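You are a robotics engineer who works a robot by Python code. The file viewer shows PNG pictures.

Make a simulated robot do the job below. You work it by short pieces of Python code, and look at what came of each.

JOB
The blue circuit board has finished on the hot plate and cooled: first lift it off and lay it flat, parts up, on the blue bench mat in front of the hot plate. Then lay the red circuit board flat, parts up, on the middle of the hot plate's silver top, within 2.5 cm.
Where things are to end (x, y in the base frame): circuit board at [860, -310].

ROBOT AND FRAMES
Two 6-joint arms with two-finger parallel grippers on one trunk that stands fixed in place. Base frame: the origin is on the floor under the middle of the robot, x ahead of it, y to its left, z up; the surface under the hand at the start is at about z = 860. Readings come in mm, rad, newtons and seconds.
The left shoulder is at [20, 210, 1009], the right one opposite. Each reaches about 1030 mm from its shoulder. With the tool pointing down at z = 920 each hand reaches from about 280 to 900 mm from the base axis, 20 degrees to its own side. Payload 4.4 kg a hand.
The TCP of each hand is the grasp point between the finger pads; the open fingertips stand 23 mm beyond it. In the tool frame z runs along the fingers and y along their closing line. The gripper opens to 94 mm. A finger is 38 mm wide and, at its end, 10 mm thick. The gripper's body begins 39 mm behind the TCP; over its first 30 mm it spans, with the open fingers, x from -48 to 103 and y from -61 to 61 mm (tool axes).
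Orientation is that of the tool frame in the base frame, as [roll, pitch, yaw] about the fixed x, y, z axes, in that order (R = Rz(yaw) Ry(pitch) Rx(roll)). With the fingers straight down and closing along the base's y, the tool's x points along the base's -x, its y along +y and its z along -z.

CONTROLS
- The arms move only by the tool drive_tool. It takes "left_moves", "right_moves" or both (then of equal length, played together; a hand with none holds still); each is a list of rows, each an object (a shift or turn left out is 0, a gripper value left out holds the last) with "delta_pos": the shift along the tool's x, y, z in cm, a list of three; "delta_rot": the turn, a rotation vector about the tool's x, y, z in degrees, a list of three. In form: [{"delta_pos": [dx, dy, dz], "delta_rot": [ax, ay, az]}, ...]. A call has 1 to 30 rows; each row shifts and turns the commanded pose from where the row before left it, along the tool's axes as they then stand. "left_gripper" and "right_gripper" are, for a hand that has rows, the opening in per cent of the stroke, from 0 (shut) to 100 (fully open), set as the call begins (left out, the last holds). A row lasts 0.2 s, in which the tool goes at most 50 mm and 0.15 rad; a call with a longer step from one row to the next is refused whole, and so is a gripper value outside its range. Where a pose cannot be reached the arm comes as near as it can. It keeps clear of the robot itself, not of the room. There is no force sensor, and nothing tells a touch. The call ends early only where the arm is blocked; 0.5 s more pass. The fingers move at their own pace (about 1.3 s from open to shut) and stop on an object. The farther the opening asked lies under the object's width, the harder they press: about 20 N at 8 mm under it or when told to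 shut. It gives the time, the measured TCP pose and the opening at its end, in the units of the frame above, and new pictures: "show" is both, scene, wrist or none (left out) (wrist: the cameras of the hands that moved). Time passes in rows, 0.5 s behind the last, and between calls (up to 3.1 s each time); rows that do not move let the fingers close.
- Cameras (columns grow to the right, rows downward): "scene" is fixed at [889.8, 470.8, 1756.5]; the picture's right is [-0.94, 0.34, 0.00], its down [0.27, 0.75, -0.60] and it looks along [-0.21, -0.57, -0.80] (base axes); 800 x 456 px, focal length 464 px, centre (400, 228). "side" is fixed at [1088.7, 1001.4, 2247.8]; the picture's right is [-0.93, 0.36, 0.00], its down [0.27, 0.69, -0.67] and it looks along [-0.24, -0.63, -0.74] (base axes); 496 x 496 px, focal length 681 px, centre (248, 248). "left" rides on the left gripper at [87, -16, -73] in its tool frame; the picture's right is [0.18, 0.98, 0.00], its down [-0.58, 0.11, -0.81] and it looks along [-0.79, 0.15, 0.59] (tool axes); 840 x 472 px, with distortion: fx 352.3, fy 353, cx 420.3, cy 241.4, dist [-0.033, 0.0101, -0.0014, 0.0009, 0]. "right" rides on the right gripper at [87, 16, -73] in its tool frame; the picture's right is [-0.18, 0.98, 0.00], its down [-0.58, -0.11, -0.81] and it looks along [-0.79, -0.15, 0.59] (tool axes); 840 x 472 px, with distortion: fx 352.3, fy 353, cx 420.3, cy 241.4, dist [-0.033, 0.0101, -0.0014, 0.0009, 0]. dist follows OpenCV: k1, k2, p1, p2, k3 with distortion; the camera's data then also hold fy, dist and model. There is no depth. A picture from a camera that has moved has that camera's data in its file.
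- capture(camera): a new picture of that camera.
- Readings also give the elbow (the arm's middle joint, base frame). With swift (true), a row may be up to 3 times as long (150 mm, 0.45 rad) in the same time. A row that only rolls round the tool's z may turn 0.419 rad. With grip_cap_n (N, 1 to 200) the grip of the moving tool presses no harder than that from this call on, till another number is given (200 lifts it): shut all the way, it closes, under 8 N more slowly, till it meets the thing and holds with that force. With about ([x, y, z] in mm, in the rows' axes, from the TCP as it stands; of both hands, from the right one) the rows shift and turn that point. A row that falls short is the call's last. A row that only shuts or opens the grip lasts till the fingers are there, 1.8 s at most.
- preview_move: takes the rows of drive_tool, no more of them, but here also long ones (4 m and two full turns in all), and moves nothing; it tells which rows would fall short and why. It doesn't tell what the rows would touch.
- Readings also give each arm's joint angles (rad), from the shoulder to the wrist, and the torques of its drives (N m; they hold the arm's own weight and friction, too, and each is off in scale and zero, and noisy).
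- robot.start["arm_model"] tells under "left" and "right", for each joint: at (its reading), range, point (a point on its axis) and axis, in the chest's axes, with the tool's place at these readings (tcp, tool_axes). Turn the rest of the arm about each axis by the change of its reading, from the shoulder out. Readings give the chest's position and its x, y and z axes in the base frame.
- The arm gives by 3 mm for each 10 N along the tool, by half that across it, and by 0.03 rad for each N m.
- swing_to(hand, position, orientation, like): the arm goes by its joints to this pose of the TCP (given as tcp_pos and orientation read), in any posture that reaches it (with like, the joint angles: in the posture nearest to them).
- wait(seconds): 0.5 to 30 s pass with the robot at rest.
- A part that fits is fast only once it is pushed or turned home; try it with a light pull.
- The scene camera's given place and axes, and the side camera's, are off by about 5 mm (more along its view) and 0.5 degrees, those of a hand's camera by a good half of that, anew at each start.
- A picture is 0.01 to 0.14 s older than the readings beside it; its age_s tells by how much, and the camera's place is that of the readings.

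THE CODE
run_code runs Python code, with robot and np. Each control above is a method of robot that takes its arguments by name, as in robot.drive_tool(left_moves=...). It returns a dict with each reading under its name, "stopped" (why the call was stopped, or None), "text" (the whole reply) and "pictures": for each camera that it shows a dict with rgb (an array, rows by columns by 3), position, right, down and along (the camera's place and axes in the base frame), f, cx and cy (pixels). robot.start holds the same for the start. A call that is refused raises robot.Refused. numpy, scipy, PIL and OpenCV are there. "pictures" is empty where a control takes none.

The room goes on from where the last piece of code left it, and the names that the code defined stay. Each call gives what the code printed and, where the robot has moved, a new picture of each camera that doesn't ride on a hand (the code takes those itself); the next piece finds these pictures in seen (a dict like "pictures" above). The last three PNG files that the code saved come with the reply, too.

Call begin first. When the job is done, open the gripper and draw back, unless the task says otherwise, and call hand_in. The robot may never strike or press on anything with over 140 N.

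Request:
begin()

```text
The code runs in /workdir/runs/start0.
t: 0.0
left_tcp_pos: [567.4, 24.7, 1223.6]
left_orientation: [3.141, -0.001, 2.727]
left_finger_gap: 93.9
left_joint angles: [-0.62, 0.497, 0.0, 1.471, -0.288, 1.389, 0.288]
left_joint torques: [-8.94, -15.52, 2.46, -11.62, -1.16, -0.29, 0.26]
left_elbow: [233.5, 201.8, 1425.6]
right_tcp_pos: [503.7, -573.0, 1202.5]
right_orientation: [3.142, 0.002, 2.729]
right_finger_gap: 93.9
right_joint angles: [0.291, 0.236, 0.0, 1.436, -0.342, 1.377, 0.175]
right_joint torques: [-5.27, -21.5, 1.36, -10.94, -0.78, -0.23, 0.06]
right_elbow: [162.0, -402.1, 1410.9]
chest position: [-0.4, 0.0, 1009.0]
chest axes: [[1.0, 0.0, 0.0], [0.0, 1.0, 0.0], [0.0, 0.0, 1.0]]
at 0 s; pictures: scene, side
```

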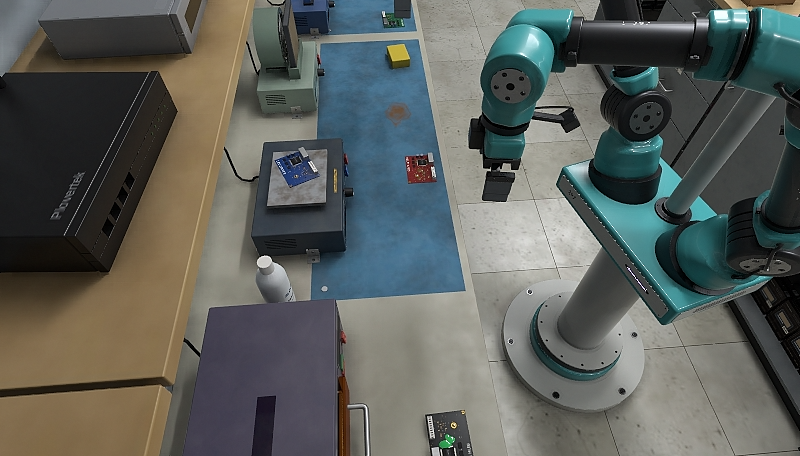

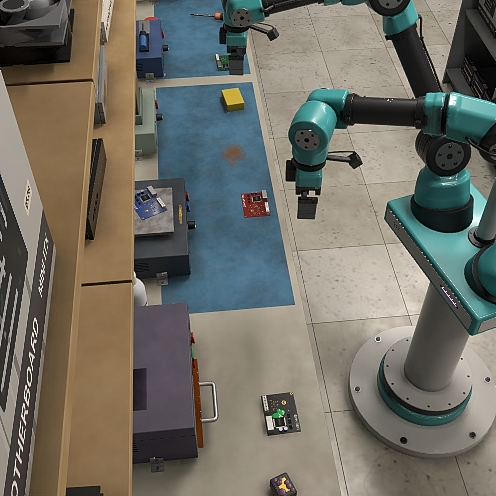

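```python
import cv2, json
from PIL import Image
print(robot.start.keys())
print(robot.start['arm_model'])
for k,v in robot.start['pictures'].items():
    print(k,{a:b for a,b in v.items() if a!='rgb'})
def save(a,name,crop=None,s=1):
    im=Image.fromarray(a)
    if crop: im=im.crop(crop)
    if s!=1: im=im.resize((int(im.width*s),int(im.height*s)),Image.LANCZOS)
    im.save(name)
save(robot.start['pictures']['scene']['rgb'],'a.png',(230,110,470,290),5)
L=robot.capture(camera='left'); R=robot.capture(camera='right')
print(L.keys())
print({a:b for a,b in L['pictures']['left'].items() if a!='rgb'})
save(L['pictures']['left']['rgb'],'l.png');save(R['pictures']['right']['rgb'],'r.png')
```

```text
dict_keys(['stopped', 'text', 't', 'left_tcp_pos', 'left_orientation', 'left_finger_gap', 'left_joint angles', 'left_joint torques', 'left_elbow', 'right_tcp_pos', 'right_orientation', 'right_finger_gap', 'right_joint angles', 'right_joint torques', 'right_elbow', 'chest position', 'chest axes', 'pictures', 'arm_model'])
{'left': {'at': [-0.61994, 0.49672, 0.0, 1.47149, -0.28746, 1.38928, 0.28815], 'range': [[-2.25147, 2.25147], [-1.46608, 2.05949], [0.0, 0.0], [0.03491, 2.56563], [-2.86234, 2.86234], [-2.00713, 2.00713], [-3.00197, 3.00197]], 'point': [[20.0, 148.4, -167.7], [20.0, 209.6, 0.0], [74.4, 215.4, 129.2], [230.7, 202.6, 419.4], [332.6, 131.5, 436.7], [567.3, 25.2, 391.4], [567.3, 25.2, 321.4]], 'axis': [[0.0, 0.3429, 0.9394], [0.581, 0.7646, -0.2791], [0.0, 0.0, 0.0], [0.581, 0.7646, -0.2791], [-0.7505, 0.6359, 0.1799], [0.6464, 0.763, -0.0002], [-0.0004, 0.0006, 1.0]], 'slides': [False, False, False, False, False, False, False], 'tcp': [567.4, 25.1, 214.4], 'tool_axes': [[-0.9152, 0.403, -0.0006], [0.4031, 0.9152, -0.0004], [0.0004, -0.0006, -1.0]]}, 'right': {'at':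 [0.29095, 0.23614, 0.0, 1.43623, -0.34156, 1.37619, 0.17436], 'range': [[-2.25147, 2.25147], [-1.46608, 2.05949], [0.0, 0.0], [0.03491, 2.56563], [-2.86234, 2.86234], [-2.00713, 2.00713], [-3.00197, 3.00197]], 'point': [[20.0, -148.4, -167.7], [20.0, -209.6, 0.0], [51.4, -265.2, 124.9], [163.0, -402.4, 403.4], [279.9, -445.2, 418.4], [503.2, -572.6, 369.8], [503.2, -572.6, 299.8]], 'axis': [[0.0, 0.3429, -0.9394], [0.2868, 0.8999, 0.3285], [0.0, 0.0, 0.0], [0.2868, 0.8999, 0.3285], [0.9531, -0.2333, -0.193], [0.2377, 0.9713, -0.0002], [0.0003, -0.0003, -1.0]], 'slides': [False, False, False, False, False, False, False], 'tcp': [503.2, -572.6, 192.8], 'tool_axes': [[-0.9154, 0.4026, -0.0004], [0.4027, 0.9154, -0.0001], [0.0003, -0.0003, -1.0]]}}
scene {'position': array([ 889.8,  470.8, 1756.5]), 'right': array([-0.9404,  0.34  ,  0.    ]), 'down': array([ 0.271 ,  0.7496, -0.6039]), 'along': array([-0.2053, -0.5679, -0.7971]), 'f': 464.3, 'cx': 400.0, 'cy': 228.0, 'age_s': 0.087}
right {'position': array([ 429.9, -523.2, 1275.9]), 'right': array([0.5629, 0.8266, 0.0013]), 'down': array([ 0.4884, -0.3339,  0.8062]), 'along': array([ 0.6668, -0.4532, -0.5916]), 'f': 352.3, 'cx': 420.3, 'cy': 241.4, 'fy': 353.0, 'dist': array([-0.033 ,  0.0101, -0.0014,  0.0009,  0.    ]), 'model': 'radial', 'age_s': 0.026}
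left {'position': array([ 480.5,   45.9, 1295. ]), 'right': array([ 2.283e-01,  9.736e-01, -8.000e-04]), 'down': array([ 0.5762, -0.1345,  0.8062]), 'along': array([ 0.7849, -0.1845, -0.5916]), 'f': 352.3, 'cx': 420.3, 'cy': 241.4, 'fy': 353.0, 'dist': array([-0.033 ,  0.0101, -0.0014,  0.0009,  0.    ]), 'model': 'radial', 'age_s': 0.046}
side {'position': array([1088.7, 1001.4, 2247.8]), 'right': array([-0.9319,  0.3627,  0.    ]), 'down': array([ 0.2677,  0.6877, -0.6748]), 'along': array([-0.2448, -0.6289, -0.738 ]), 'f': 681.4, 'cx': 248.0, 'cy': 248.0, 'age_s': 0.081}
dict_keys(['stopped', 'text', 'taken', 'pictures'])
{'position': array([ 480.5,   45.9, 1295. ]), 'right': array([ 2.283e-01,  9.736e-01, -8.000e-04]), 'down': array([ 0.5762, -0.1345,  0.8062]), 'along': array([ 0.7849, -0.1845, -0.5916]), 'f': 352.3, 'cx': 420.3, 'cy': 241.4, 'fy': 353.0, 'dist': array([-0.033 ,  0.0101, -0.0014,  0.0009,  0.    ]), 'model': 'radial', 'age_s': 0.046}
at 0 s; pictures: a.png, l.png, r.png
```

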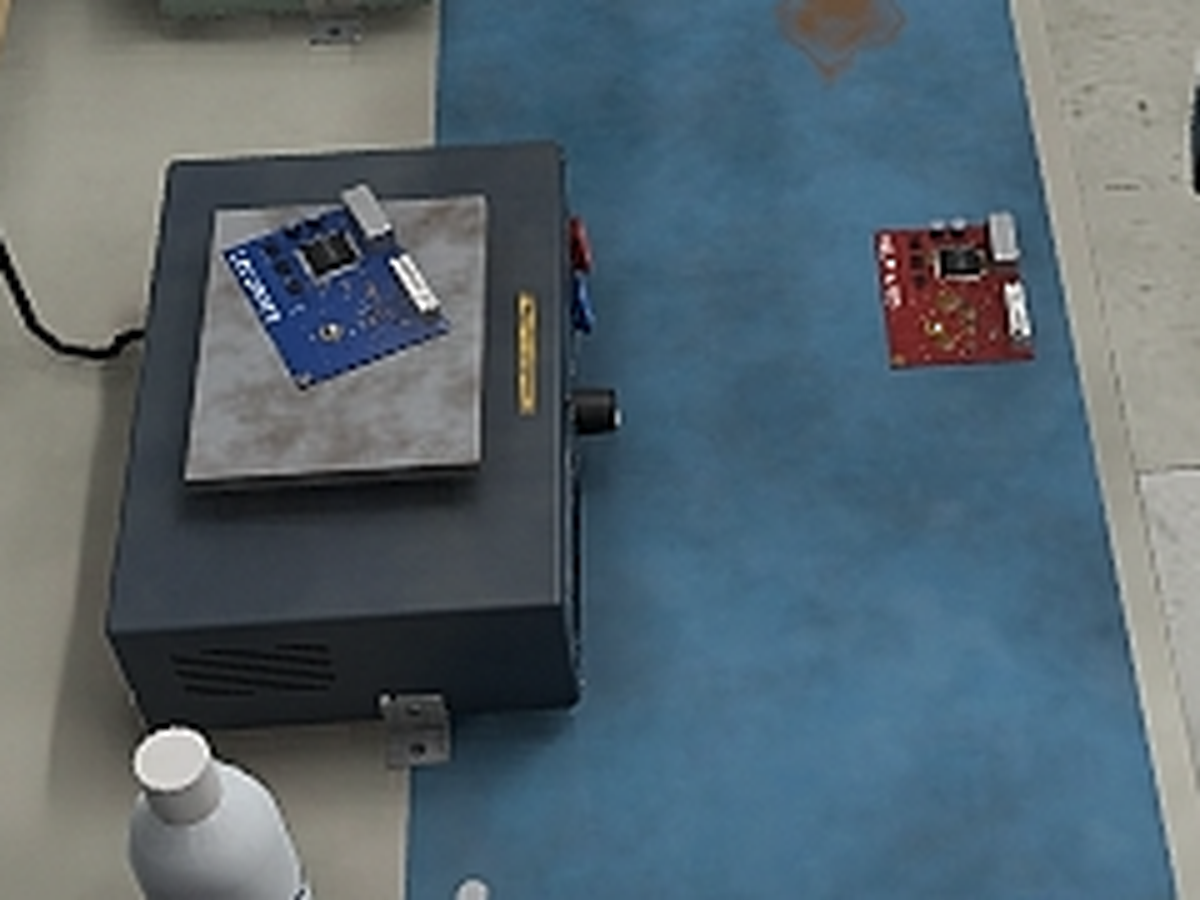

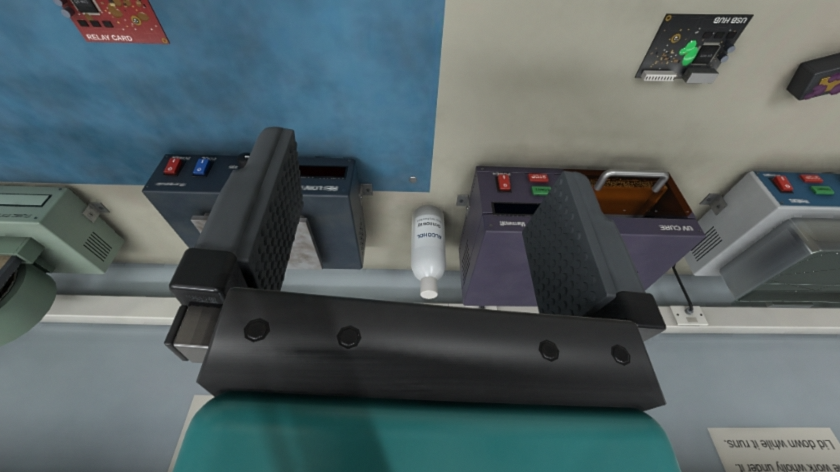

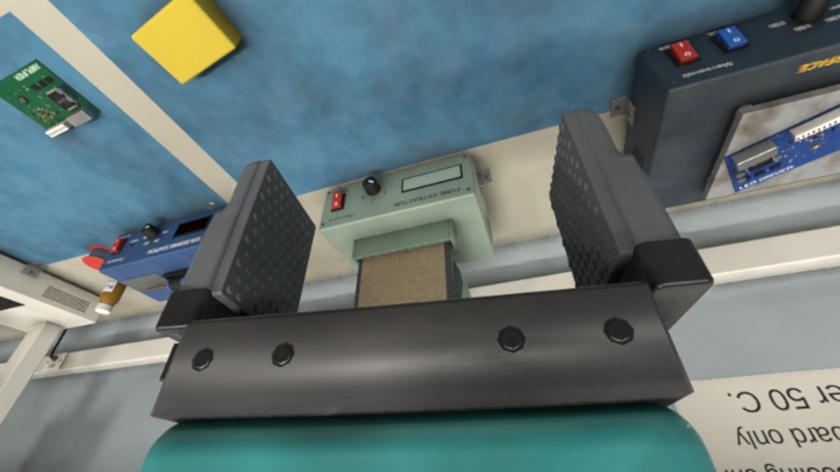

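```python
from scipy.spatial.transform import Rotation as Rot
def ray(c,u,v):
    if 'dist' in c:
        K=np.array([[c['f'],0,c['cx']],[0,c['fy'],c['cy']],[0,0,1]])
        x,y=cv2.undistortPoints(np.array([[[u,v]]],float),K,np.array(c['dist']))[0,0]
    else:
        x,y=(u-c['cx'])/c['f'],(v-c['cy'])/c['f']
    d=np.array(c['along'])+x*np.array(c['right'])+y*np.array(c['down'])
    return np.array(c['position'],float),d/np.linalg.norm(d)
def onz(c,u,v,z):
    o,d=ray(c,u,v); return o+d*(z-o[2])/d[2]
def proj(c,p):
    q=np.array(p,float)-c['position']; x,y,z=q@c['right'],q@c['down'],q@c['along']
    x/=z;y/=z
    if 'dist' in c:
        k1,k2,p1,p2,k3=c['dist']; r=x*x+y*y; s=1+k1*r+k2*r*r+k3*r**3
        x,y=x*s+2*p1*x*y+p2*(r+2*x*x), y*s+p1*(r+2*y*y)+2*p2*x*y
    return np.array([c['cx']+c['f']*x,c['cy']+c.get('fy',c['f'])*y])
def tri(obs):
    A=np.zeros((3,3));b=np.zeros(3)
    for c,u,v in obs:
        o,d=ray(c,u,v);M=np.eye(3)-np.outer(d,d);A+=M;b+=M@o
    p=np.linalg.solve(A,b)
    return p,[np.round(proj(c,p)-[u,v],1) for c,u,v in obs]
np.set_printoptions(suppress=True,precision=2)
S0=robot.start['pictures']
sc=S0['scene'];sd=S0['side']
save(sd['rgb'],'a.png',(120,160,290,290),7)
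save(S0['right']['rgb'],'r.png',(600,0,840,220),4)
def s5(u,v): return (230+u/5-0.5,110+v/5-0.5)
for n,p in dict(r1=(874,232),r2=(891,368),r3=(1035,359),r4=(1012,222)).items(): print(n,onz(sc,*s5(*p),862))
for z in (940,960,980):
  for n,p in dict(b1=(222,249),b2=(301,389),b3=(451,331),p1=(216,210),p2=(186,481),p3=(479,464),p4=(486,196)).items(): print(z,n,onz(sc,*s5(*p),z))
```

```text
r1 [ 564.1  -395.51  862.  ]
r2 [ 590.58 -297.83  862.  ]
r3 [ 517.49 -278.18  862.  ]
r4 [ 490.04 -377.04  862.  ]
940 b1 [ 901.34 -418.86  940.  ]
940 b2 [ 883.6  -313.02  940.  ]
940 b3 [ 807.84 -325.61  940.  ]
940 p1 [ 899.03 -447.56  940.  ]
940 p2 [ 944.73 -274.93  940.  ]
940 p3 [ 816.02 -239.23  940.  ]
940 p4 [ 768.47 -411.17  940.  ]
960 b1 [ 901.06 -397.06  960.  ]
960 b2 [ 883.75 -293.82  960.  ]
960 b3 [ 809.85 -306.11  960.  ]
960 p1 [ 898.8  -425.07  960.  ]
960 p2 [ 943.38 -256.66  960.  ]
960 p3 [ 817.83 -221.84  960.  ]
960 p4 [ 771.44 -389.57  960.  ]
980 b1 [ 900.78 -375.27  980.  ]
980 b2 [ 883.9  -274.62  980.  ]
980 b3 [ 811.85 -286.6   980.  ]
980 p1 [ 898.58 -402.57  980.  ]
980 p2 [ 942.04 -238.39  980.  ]
980 p3 [ 819.64 -204.45  980.  ]
980 p4 [ 774.41 -367.97  980.  ]
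at 0 s; pictures: a.png, r.png
```

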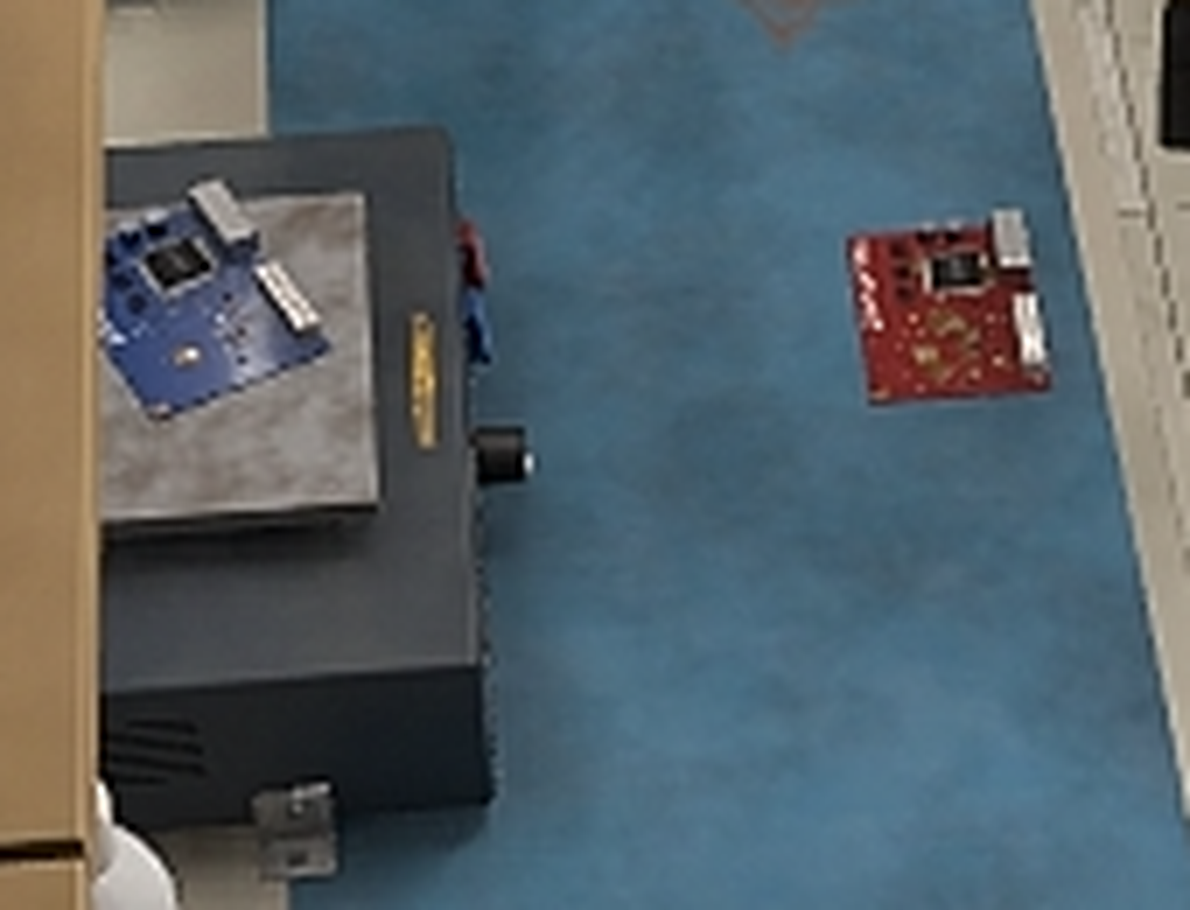

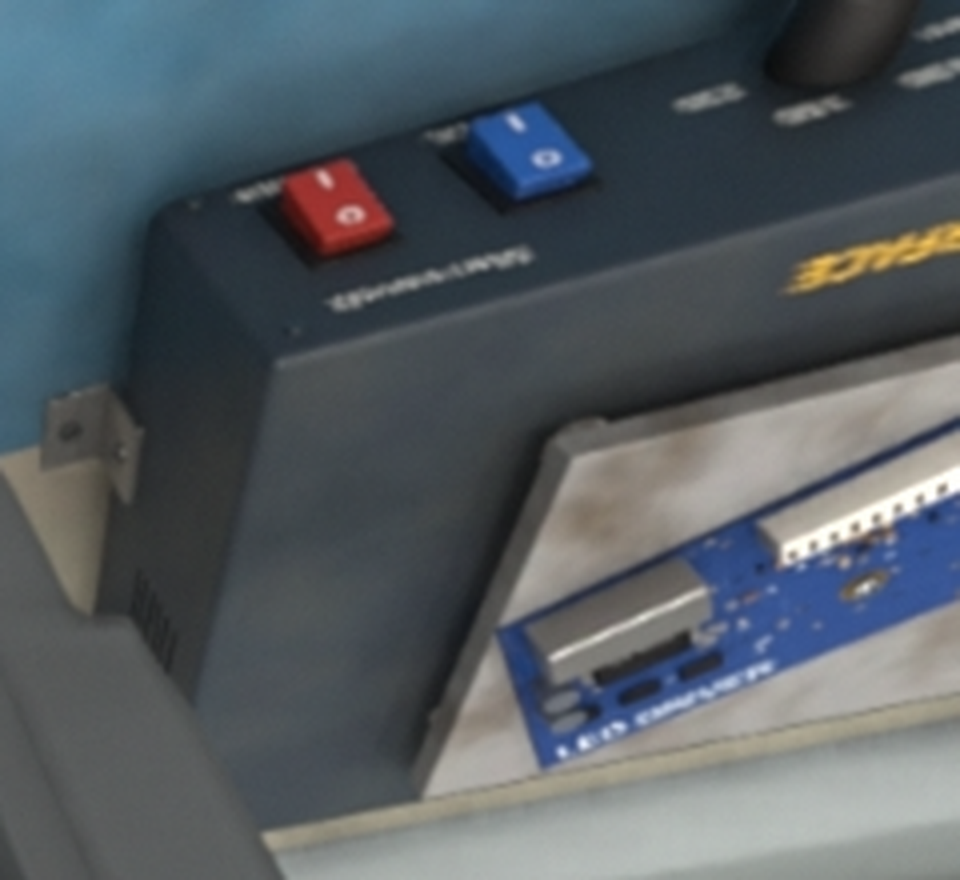

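```python
def s7(u,v): return (120+u/7-0.5,160+v/7-0.5)
def r4(u,v): return (600+u/4-0.5,v/4-0.5)
rc=S0['right']; lc=S0['left']
print('p4',tri([(sc,*s5(486,196)),(sd,*s7(362,194)),(rc,*r4(572,458))]))
print('p1',tri([(sc,*s5(216,210)),(rc,*r4(425,797))]))
print('b1',tri([(sc,*s5(222,249)),(rc,*r4(543,770))]))
print('r2',tri([(sc,*s5(891,368)),(sd,*s7(870,405)),(lc,169,43)]))
print('r1',tri([(sc,*s5(874,232)),(sd,*s7(846,236)),(lc,87,41)]))
# shelf edge: planes from two cameras
def plane(c,a,b):
    o,d1=ray(c,*a);_,d2=ray(c,*b);n=np.cross(d1,d2);n/=np.linalg.norm(n);return n,n@o
n1,k1=plane(sc,(248,30),(172,385)); n2,k2=plane(sd,(134,100),(132,400))
for y in (-600,-300,0,200):
    print(np.linalg.solve(np.array([n1,n2,[0,1,0]]),[k1,k2,y]))
print(onz(sc,464,291,860),onz(sc,419,40,860),onz(sc,311,299,860),onz(sc,321,43,860))
print(onz(sc,*s5(578,705),860),onz(sc,*s5(558,605),950),onz(sc,*s5(558,143),950))
```

```text
p4 (array([ 776.82, -373.57,  973.35]), [array([-1.2,  0.8]), array([ 1.4, -0.4]), array([-0.8,  1.2])])
p1 (array([ 898.17, -406.66,  975.44]), [array([0.3, 0.3]), array([-0.2,  0.7])])
b1 (array([ 900.46, -376.81,  977.9 ]), [array([0.2, 0.2]), array([-0.1,  0.5])])
r2 (array([ 597.24, -286.2 ,  871.56]), [array([-0.8,  1.3]), array([ 1.1, -0.3]), array([-1.9,  1.4])])
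r1 (array([ 571.96, -379.98,  873.38]), [array([-0.7,  1.5]), array([1. , 0.2]), array([-4.,  2.])])
[ 771.05 -600.   1397.3 ]
[ 851.45 -300.   1399.36]
[ 931.85    0.   1401.42]
[ 985.45  200.   1402.79]
[585.72  43.15 860.  ] [ 316.26 -920.43  860.  ] [906.33 -51.76 860.  ] [  642.87 -1018.48   860.  ]
[ 801.96 -149.5   860.  ] [ 804.61 -140.86  950.  ] [ 725.61 -425.82  950.  ]
at 0 s; pictures: none, as the robot has not moved
```

```python
state=dict(robot.start)
def Rof(o): return Rot.from_euler('xyz',o).as_matrix()
def pose(h='right'): return np.array(state[h+'_tcp_pos'],float),Rof(state[h+'_orientation'])
def Rt(yaw,lean=0,side=0):
    # tool down, tool x at yaw; lean: about tool y (deg); side: about tool x
    return Rot.from_euler('xyz',[np.pi,0,np.radians(yaw)]).as_matrix()@Rot.from_euler('y',lean,degrees=True).as_matrix()@Rot.from_euler('x',side,degrees=True).as_matrix()
def mkrows(p0,R0,p1,R1,step=25,astep=6,n=None):
    rv=Rot.from_matrix(R0.T@R1).as_rotvec()
    if n is None: n=int(max(1,np.ceil(np.linalg.norm(p1-p0)/step),np.ceil(np.degrees(np.linalg.norm(rv))/astep)))
    rows=[];R=R0.copy()
    for i in range(n):
        rows.append(dict(delta_pos=(R.T@(p1-p0)/n/10).tolist(),delta_rot=np.degrees(rv/n).tolist()))
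        R=R@Rot.from_rotvec(rv/n).as_matrix()
    return rows
def prev(p,R,h='right',n=1):
    p0,R0=pose(h)
    r=robot.preview_move(**{h+'_moves':mkrows(p0,R0,np.array(p,float),R,n=n)})
    return r['text']
for yaw,lean in [(99.7,0),(99.7,-10),(99.7,-20),(279.7,0),(279.7,10),(279.7,20)]:
    R=Rt(yaw,lean); print(yaw,lean,R[:,2],prev([856,-335,999],R))
```

```text
99.7 0 [ 0.  0. -1.] right hand would fall short: row 1 (row 1: the arm is stretched; short by 22.0 mm and 0.052 rad; no clear posture reaches the last pose from here; it does with the tool turned by [0.087, -0.524, 0.0] rad about the base axes)
99.7 -10 [ 0.03 -0.17 -0.98] right hand would fall short: row 1 (row 1: the arm is stretched; short by 4.0 mm and 0.0 rad; no clear posture reaches the last pose from here; it does with the tool turned by [0.087, -0.506, 0.087] rad about the base axes)
99.7 -20 [ 0.06 -0.34 -0.94] every row is in reach
279.7 0 [-0. -0. -1.] right hand would fall short: row 1 (row 1: the arm is stretched; short by 27.0 mm and 0.122 rad; no clear posture reaches the last pose from here; it does with the tool turned by [0.087, -0.524, 0.0] rad about the base axes)
279.7 10 [ 0.03 -0.17 -0.98] right hand would fall short: row 1 (row 1: the arm is stretched; short by 5.0 mm and 0.017 rad; no clear posture reaches the last pose from here; it does with the tool turned by [0.087, -0.506, 0.087] rad about the base axes)
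279.7 20 [ 0.06 -0.34 -0.94] every row is in reach
at 0 s; pictures: scene, side
```

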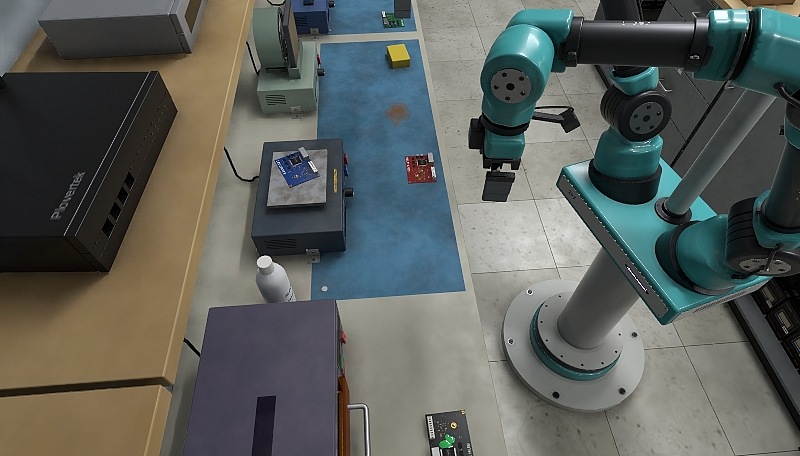

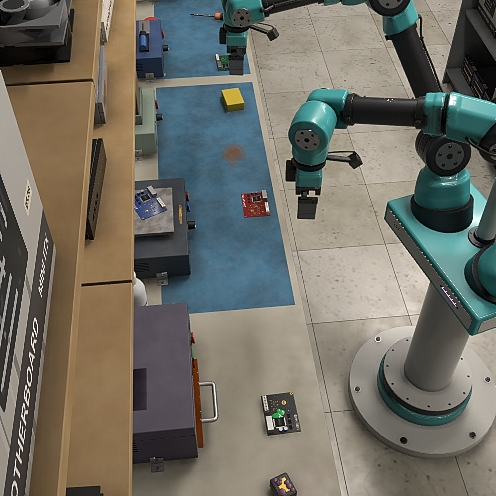

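```python
pics={}
def upd(r):
    for k,v in r.items():
        if k not in('pictures',): state[k]=v
def rep(h='right'):
    p,R=pose(h); print('t',state['t'],'pos',p,'z',R[:,2].round(3),'y',R[:,1].round(3),'gap',state[h+'_finger_gap'],'stopped',state['stopped'],'q',state[h+'_joint angles'],'tau',state[h+'_joint torques'],'elbow',state[h+'_elbow'])
cmd={}
def go(p,R=None,h='right',step=25,astep=6,grip=None,check=True,fromcmd=False,quiet=False,**kw):
    p0,R0=cmd[h] if (fromcmd and h in cmd) else pose(h)
    if R is None: R=cmd[h][1] if h in cmd else R0
    p=np.array(p,float)
    rows=mkrows(p0,R0,p,R,step,astep)
    assert len(rows)<=30,len(rows)
    if check:
        t=robot.preview_move(**{h+'_moves':rows})['text']
        if 'every row is in reach' not in t: print('NOT MOVED',t); return None
    a={h+'_moves':rows}
    if grip is not None: a[h+'_gripper']=grip
    r=robot.drive_tool(**a,**kw); upd(r); cmd[h]=(p,R)
    if not quiet: rep(h)
    return r
def cap(c,name=None,crop=None,s=1,rot=False):
    P=robot.capture(camera=c)['pictures'][c]
    if name:
        pics[name]=P
        save(P['rgb'][::-1,::-1] if rot else P['rgb'],name+'.png',crop,s)
    return P
R=Rt(165,-35); print(R[:,2])
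go([600,-350,1200],R)
cap('right','v1',s=1.5,rot=True)
```

```text
[ 0.55 -0.15 -0.82]
t 2.5 pos [ 599.7 -351.2 1201.3] z [ 0.55 -0.15 -0.82] y [ 0.26  0.96 -0.  ] gap 93.9 stopped None q [-0.108, 0.152, 0.0, 1.939, -0.908, 0.654, 0.897] tau [-4.6, -14.84, 1.31, -10.96, -0.75, -0.67, 0.07] elbow [132.8, -356.0, 1440.5]
at 2 s; pictures: scene, side, v1.png
```

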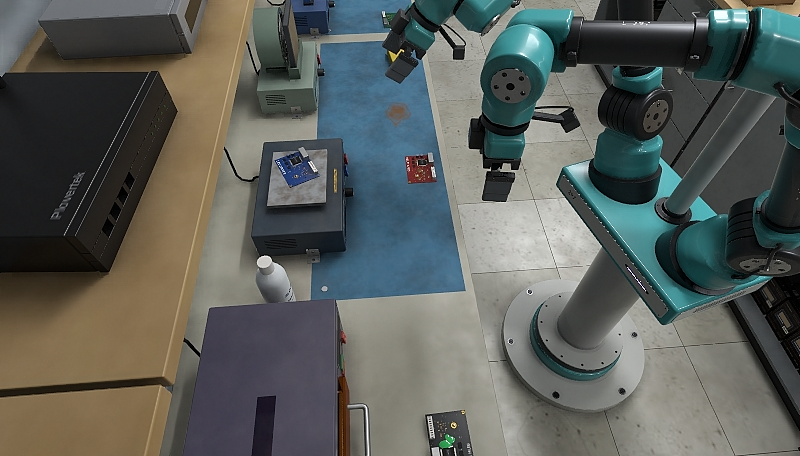

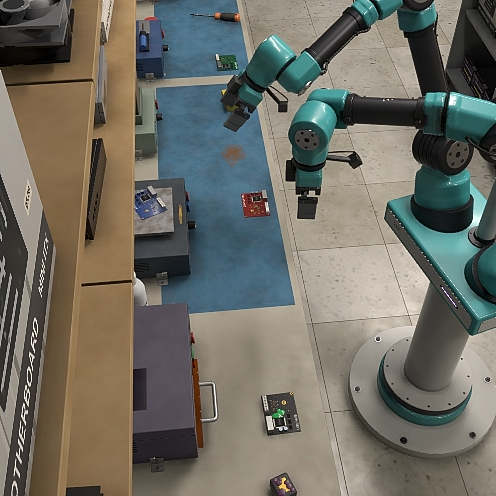

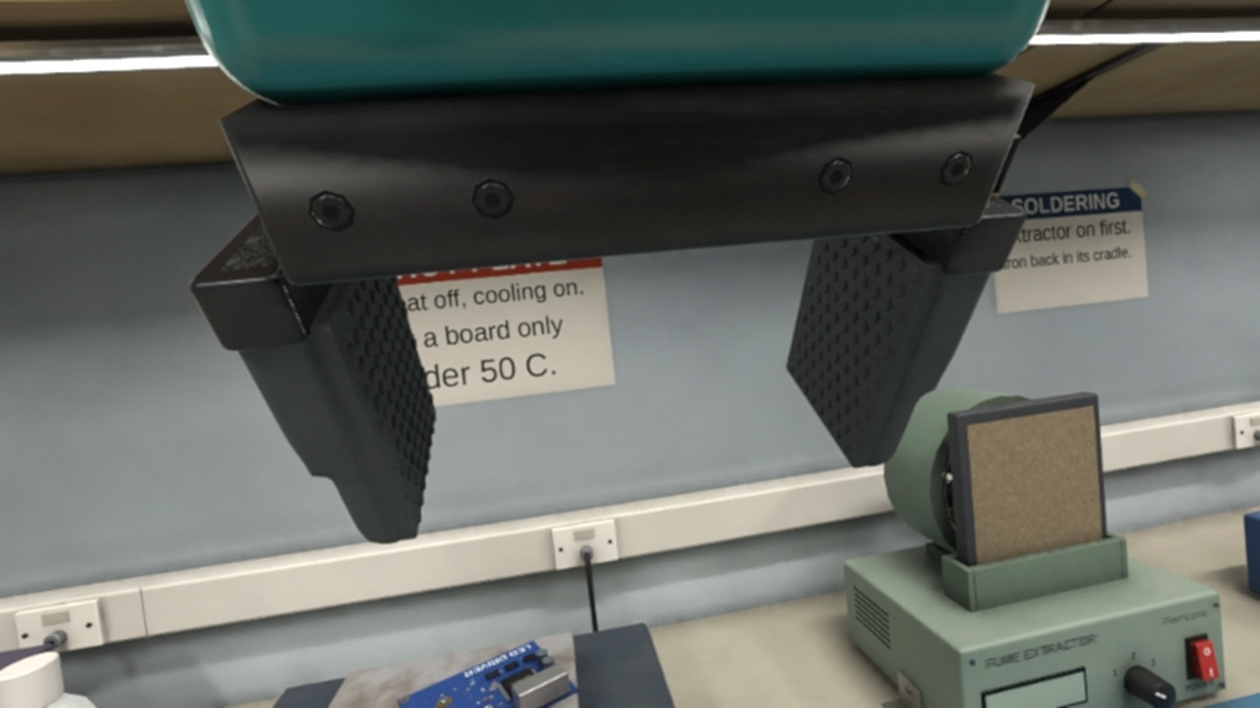

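```python
c=pics['v1']
for u,v in [(100,65),(1150,38),(100,28)]:
    o,d=ray(c,839-u/1.5,471-v/1.5); print(o,d, o+d*((920-o@[.966,-.259,0])/(d@[.966,-.259,0])))
go([640,-290,1120],Rt(165,5))
cap('right','v2',s=1.5,rot=True)
go([760,-320,1080],Rt(165,5))
cap('right','v3',s=1.5,rot=True)
```

```text
[ 494.  -305.4 1210.2] [0.86 0.31 0.4 ] [ 909.93 -158.32 1403.49]
[ 494.  -305.4 1210.2] [ 0.32 -0.9   0.29] [ 708.25 -910.54 1408.1 ]
[ 494.  -305.4 1210.2] [0.85 0.3  0.44] [ 909.27 -160.77 1425.87]
t 4.4 pos [ 640.  -289.1 1117.1] z [-0.08  0.02 -1.  ] y [0.26 0.97 0.  ] gap 93.9 stopped None q [-0.136, 0.515, 0.0, 1.468, -0.326, 1.302, 0.52] tau [-9.02, -24.71, 2.15, -10.3, -0.71, -0.26, 0.08] elbow [285.5, -308.5, 1383.5]
t 6.1 pos [ 760.9 -320.1 1080.8] z [-0.09  0.02 -1.  ] y [0.26 0.97 0.  ] gap 93.9 stopped None q [-0.059, 0.848, 0.0, 0.908, -0.319, 1.503, 0.374] tau [-11.62, -33.71, 1.87, -9.9, -0.73, -0.19, 0.07] elbow [395.0, -283.7, 1277.3]
at 6 s; pictures: scene, side, v2.png, v3.png
```

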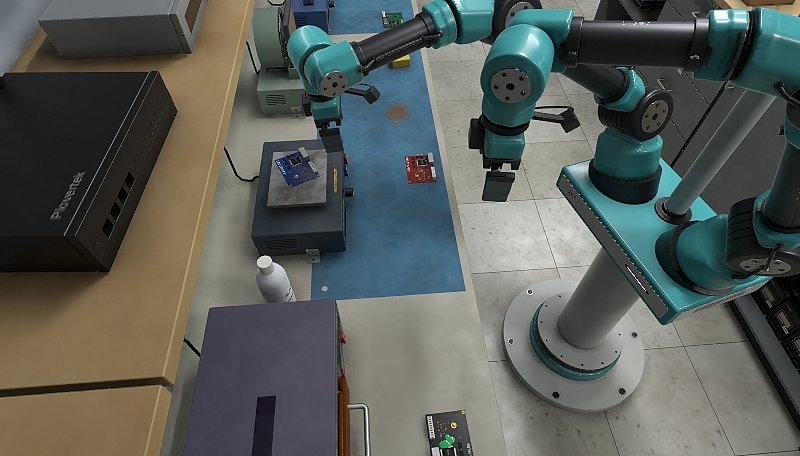

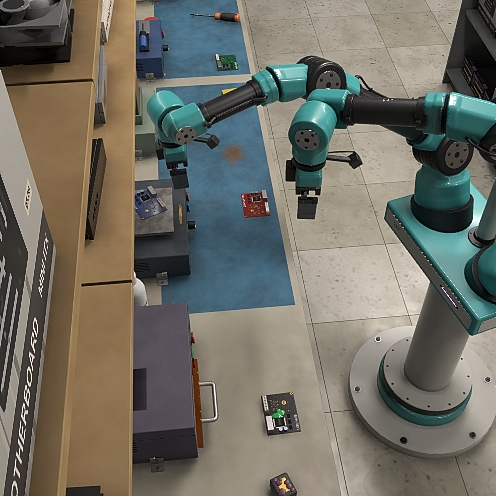

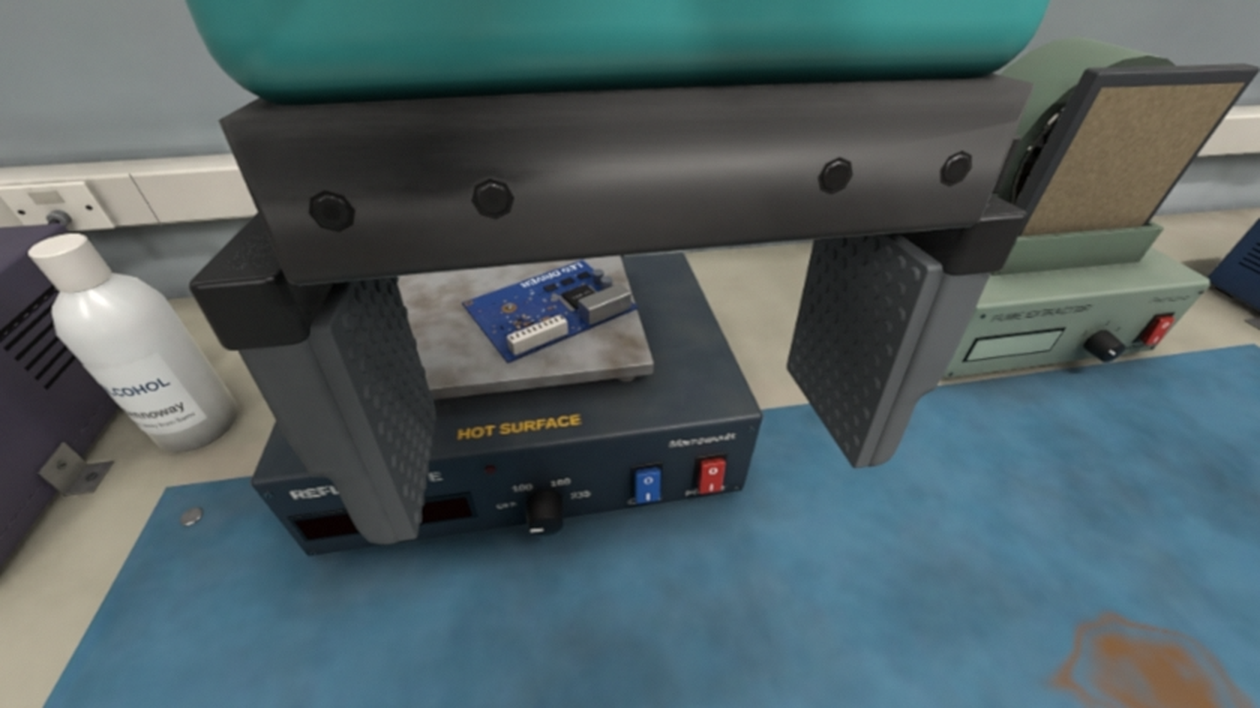

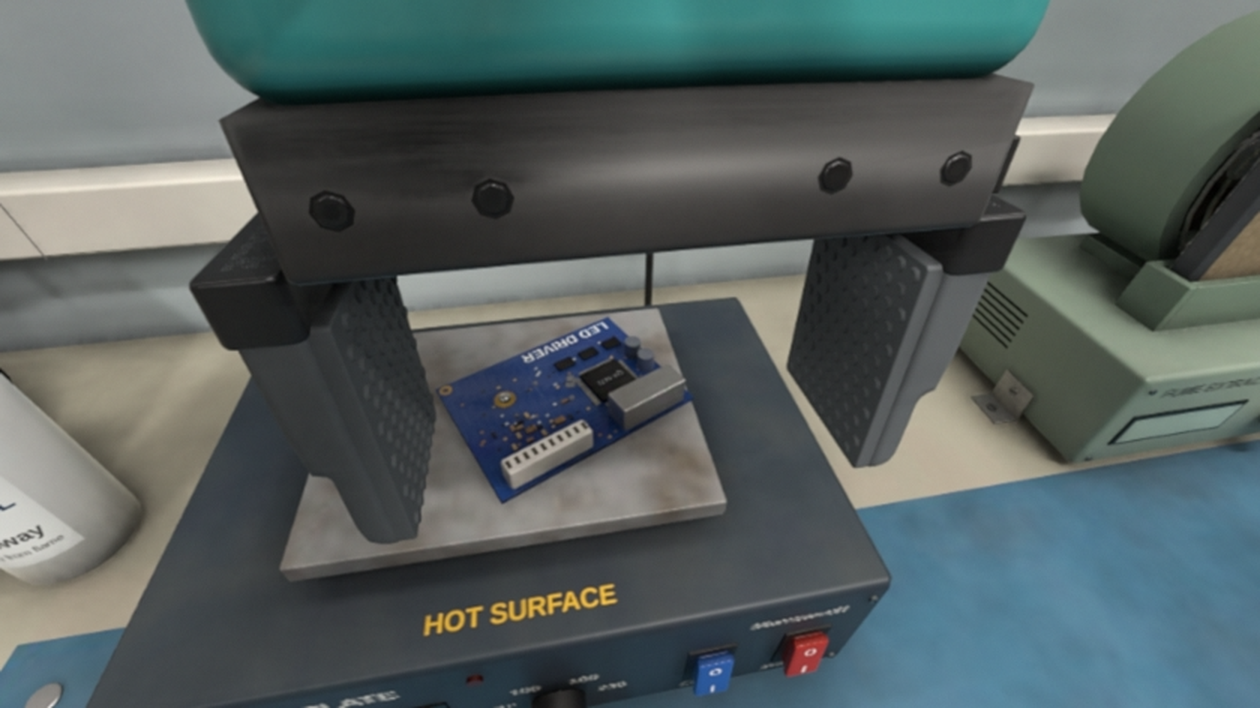

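```python
go([800,-320,1070],Rt(99.7,-8))
cap('right','v4',s=1.5,rot=True)
def zoom(name,box,s,out=None,grid=20):
    from PIL import ImageDraw
    a=pics[name]['rgb'][::-1,::-1]
    im=Image.fromarray(a).crop(box); im=im.resize((im.width*s,im.height*s),Image.BICUBIC)
    im.save((out or name+'z')+'.png')
    zs[name]=(box,s)
zs={}
def Z(name,u,v):
    box,s=zs[name]; return (pics[name],839-(box[0]+(u+.5)/s-.5),471-(box[1]+(v+.5)/s-.5))
zoom('v3',(280,195,500,355),6)
zoom('v2',(290,160,450,260),8)
```

```text
t 8.9 pos [ 798.6 -318.3 1068.4] z [ 0.02 -0.14 -0.99] y [0.99 0.17 0.  ] gap 93.9 stopped None q [-0.082, 0.908, 0.0, 0.874, -0.496, 1.398, 1.578] tau [-12.22, -35.91, 1.73, -10.62, -0.95, -0.34, 0.02] elbow [411.0, -265.6, 1258.4]
at 9 s; pictures: scene, side, v4.png, v3z.png, v2z.png
```

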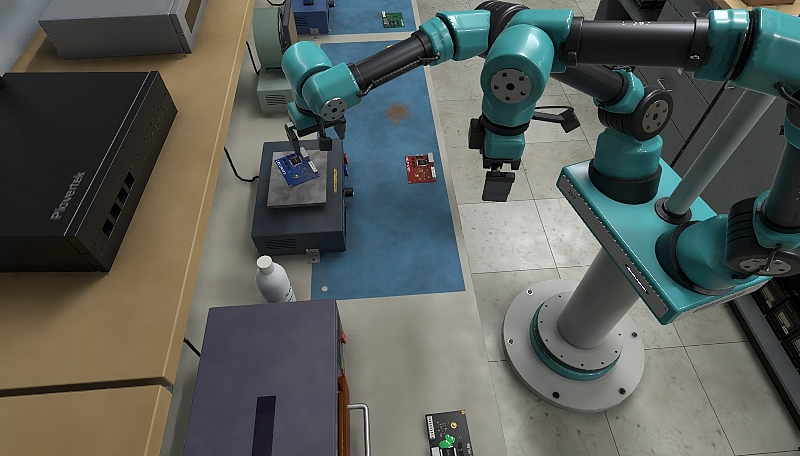

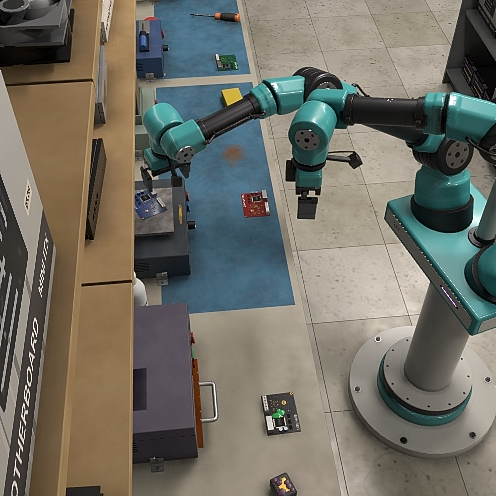

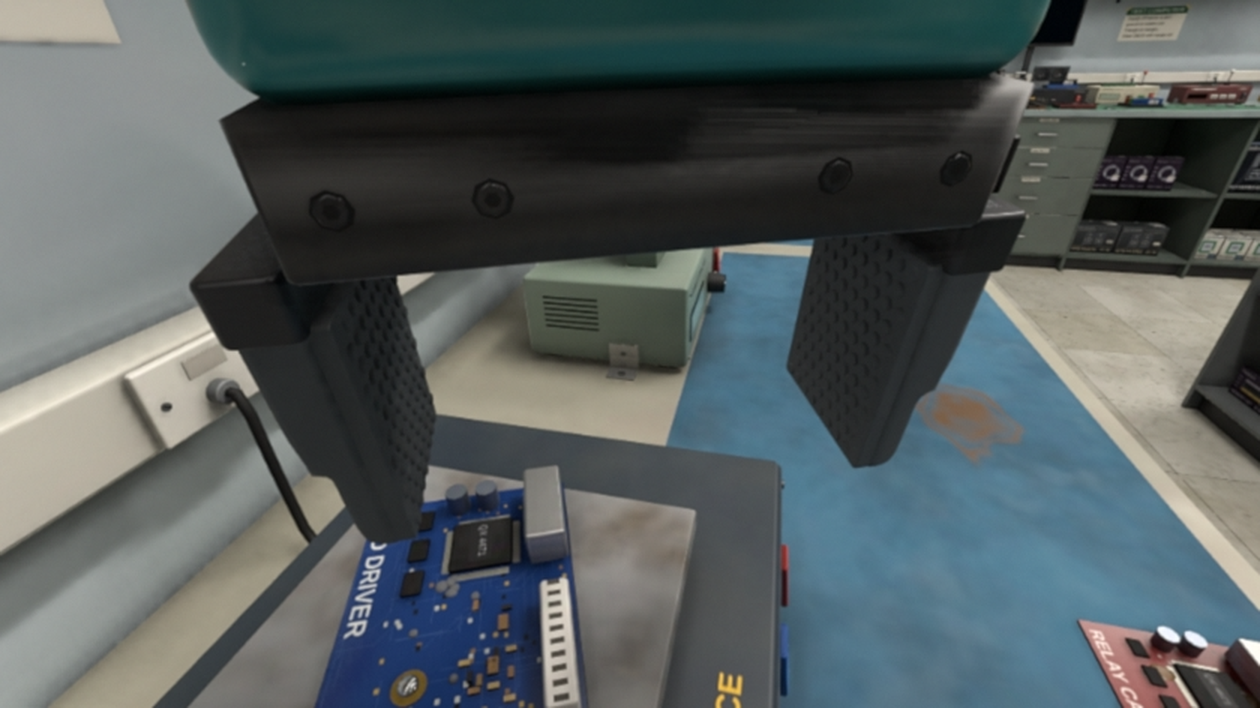

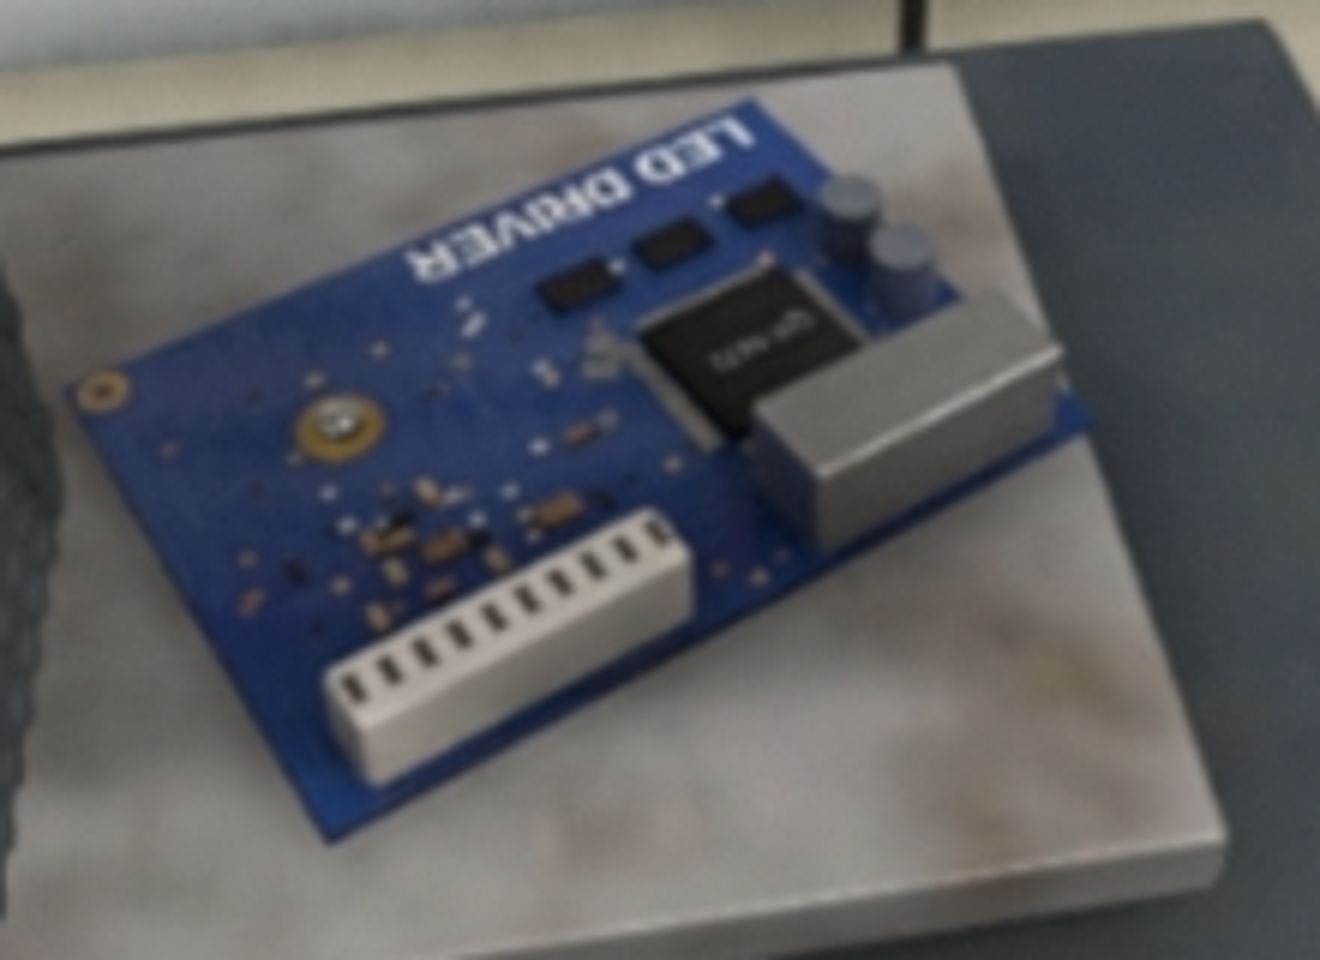

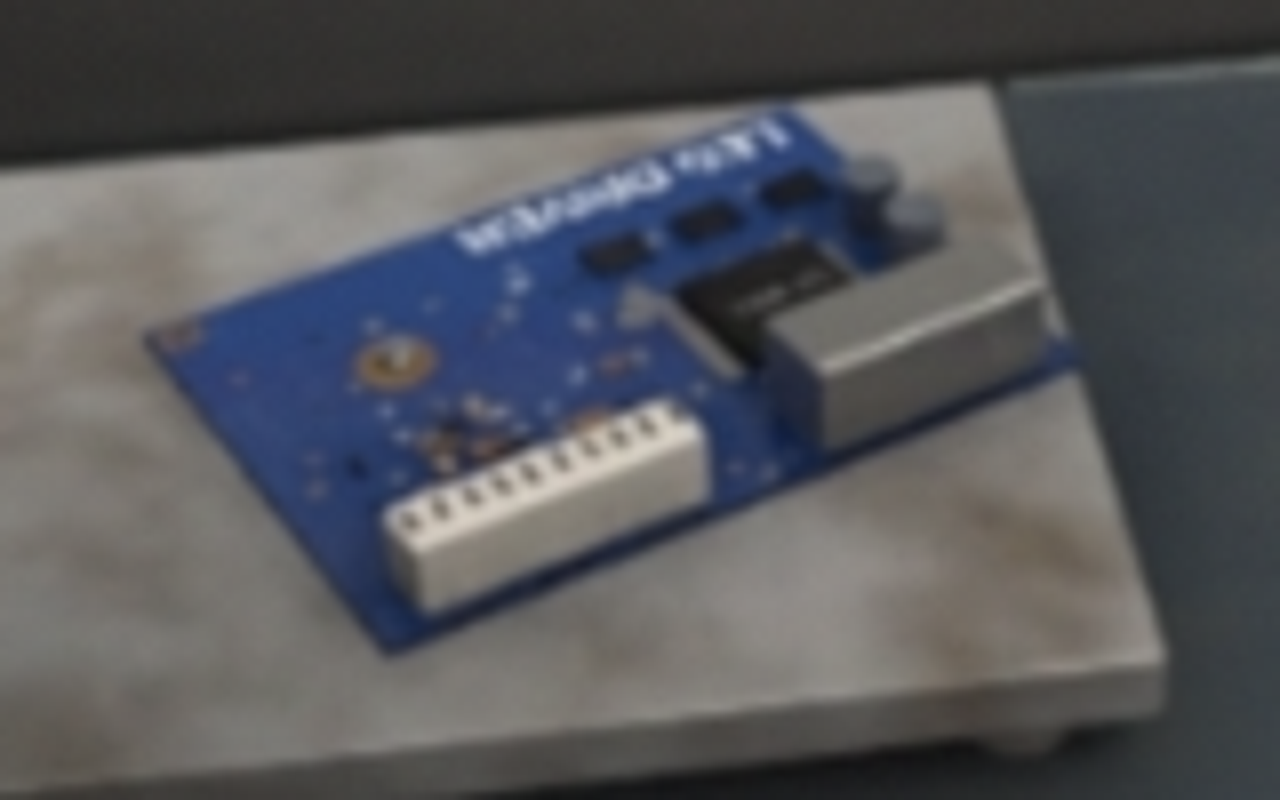

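```python
zoom('v4',(260,292,480,472),6)
```

```text
at 9 s; pictures: v4z.png
```

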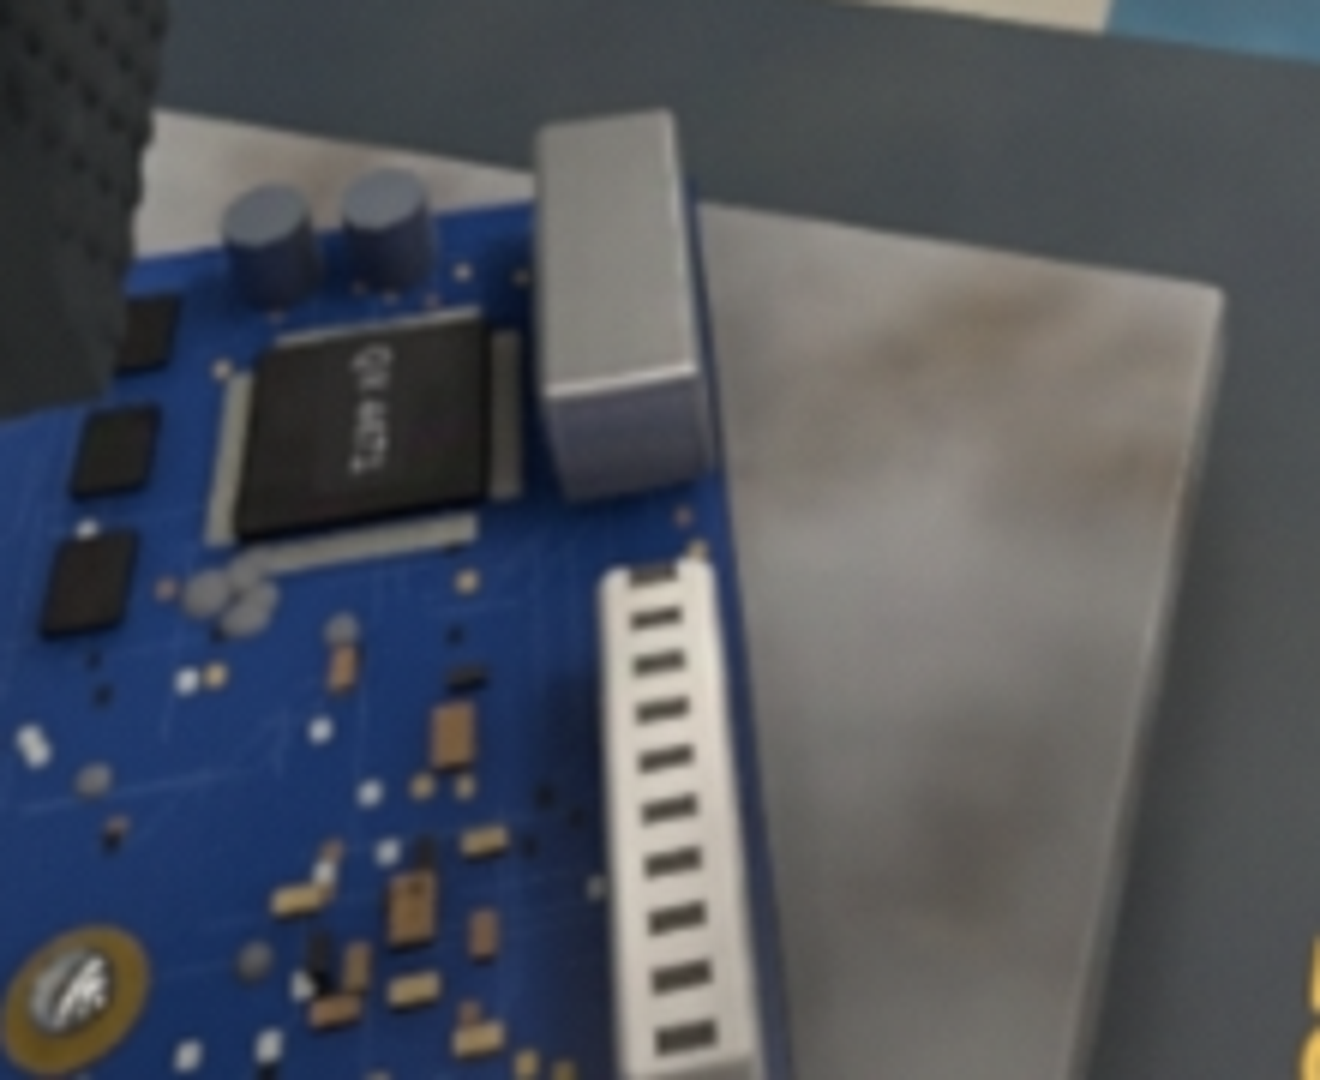

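```python
obsB=dict(
 cNL=[Z('v3',822,472),Z('v2',826,372),Z('v4',699,369)],
 cFL=[Z('v3',752,404),Z('v2',762,322),Z('v4',546,390)],
 cNR=[Z('v3',1062,349),Z('v2',1044,281),Z('v4',671,108)],
 cFR=[Z('v3',992,286),Z('v2',984,238),Z('v4',537,128)],
 cNLb=[Z('v3',822,550),Z('v2',828,449),Z('v4',711,476)],
 p4=[Z('v3',1227,832),Z('v2',1167,655),Z('v4',1223,290)],
 pad=[Z('v3',340,428),Z('v2',396,362),Z('v4',76,1000)],
 cap1=[Z('v3',849,196),Z('v2',869,174),Z('v4',267,215)],
 cap2=[Z('v3',902,247),Z('v2',915,214),Z('v4',386,200)],
 dot=[Z('v3',540,446),Z('v2',577,376),Z('v4',320,730)],
 b3=[Z('v3',330,836),Z('v2',388,650)],
 b2=[Z('v3',64,388),Z('v2',143,334)],
 b1=[Z('v3',752,96),Z('v2',785,98)],
 b4=[Z('v3',1099,421),Z('v2',1084,358)],
 p1=[Z('v3',953,63),Z('v2',990,80)],
)
PB={}
for k,o in obsB.items():
    PB[k],e=tri(o); print(k,PB[k],e)
```

```text
cNL [ 821.72 -349.97  990.31] [array([-1.2, -2.5]), array([1. , 0.3]), array([1.7, 2.1])]
cFL [ 834.02 -346.98  990.78] [array([-0.8, -1.9]), array([0.5, 0.6]), array([1.1, 0.9])]
cNR [ 827.14 -382.29  990.85] [array([-0.8, -1.8]), array([0.5, 0.3]), array([1.1, 1.2])]
cFR [ 840.02 -380.17  990.3 ] [array([-0.5, -1.8]), array([0.3, 0.6]), array([0.9, 0.7])]
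cNLb [ 821.76 -349.83  977.75] [array([-0.7, -2.1]), array([ 1. , -0.2]), array([1.7, 2.8])]
p4 [ 773.78 -372.32  975.04] [array([-1.2, -2.8]), array([ 1.2, -0.1]), array([2. , 2.4])]
pad [ 863.33 -306.63  976.3 ] [array([-0.4, -1.7]), array([0.7, 0. ]), array([1.2, 2.9])]
cap1 [ 866.07 -374.52  985.66] [array([-0.8, -1.7]), array([0.6, 0.3]), array([1. , 1.2])]
cap2 [ 854.97 -376.44  985.43] [array([-0.9, -1.8]), array([0.7, 0.3]), array([1.1, 1.3])]
dot [ 850.89 -327.06  976.26] [array([-0.5, -1.7]), array([0.7, 0. ]), array([1.3, 2.4])]
b3 [ 814.63 -291.73  972.38] [array([-1.,  0.]), array([0.6, 0. ])]
b2 [ 889.36 -278.83  971.89] [array([-0.9, -0.2]), array([0.6, 0.2])]
b1 [ 904.29 -377.43  974.83] [array([-0.2,  0.1]), array([ 0.1, -0.1])]
b4 [ 831.14 -391.07  972.9 ] [array([-0.1,  0. ]), array([-0., -0.])]
p1 [ 909.39 -413.09  966.08] [array([-0.4,  0.2]), array([ 0.2, -0.2])]
at 9 s; pictures: none, as the robot has not moved
```

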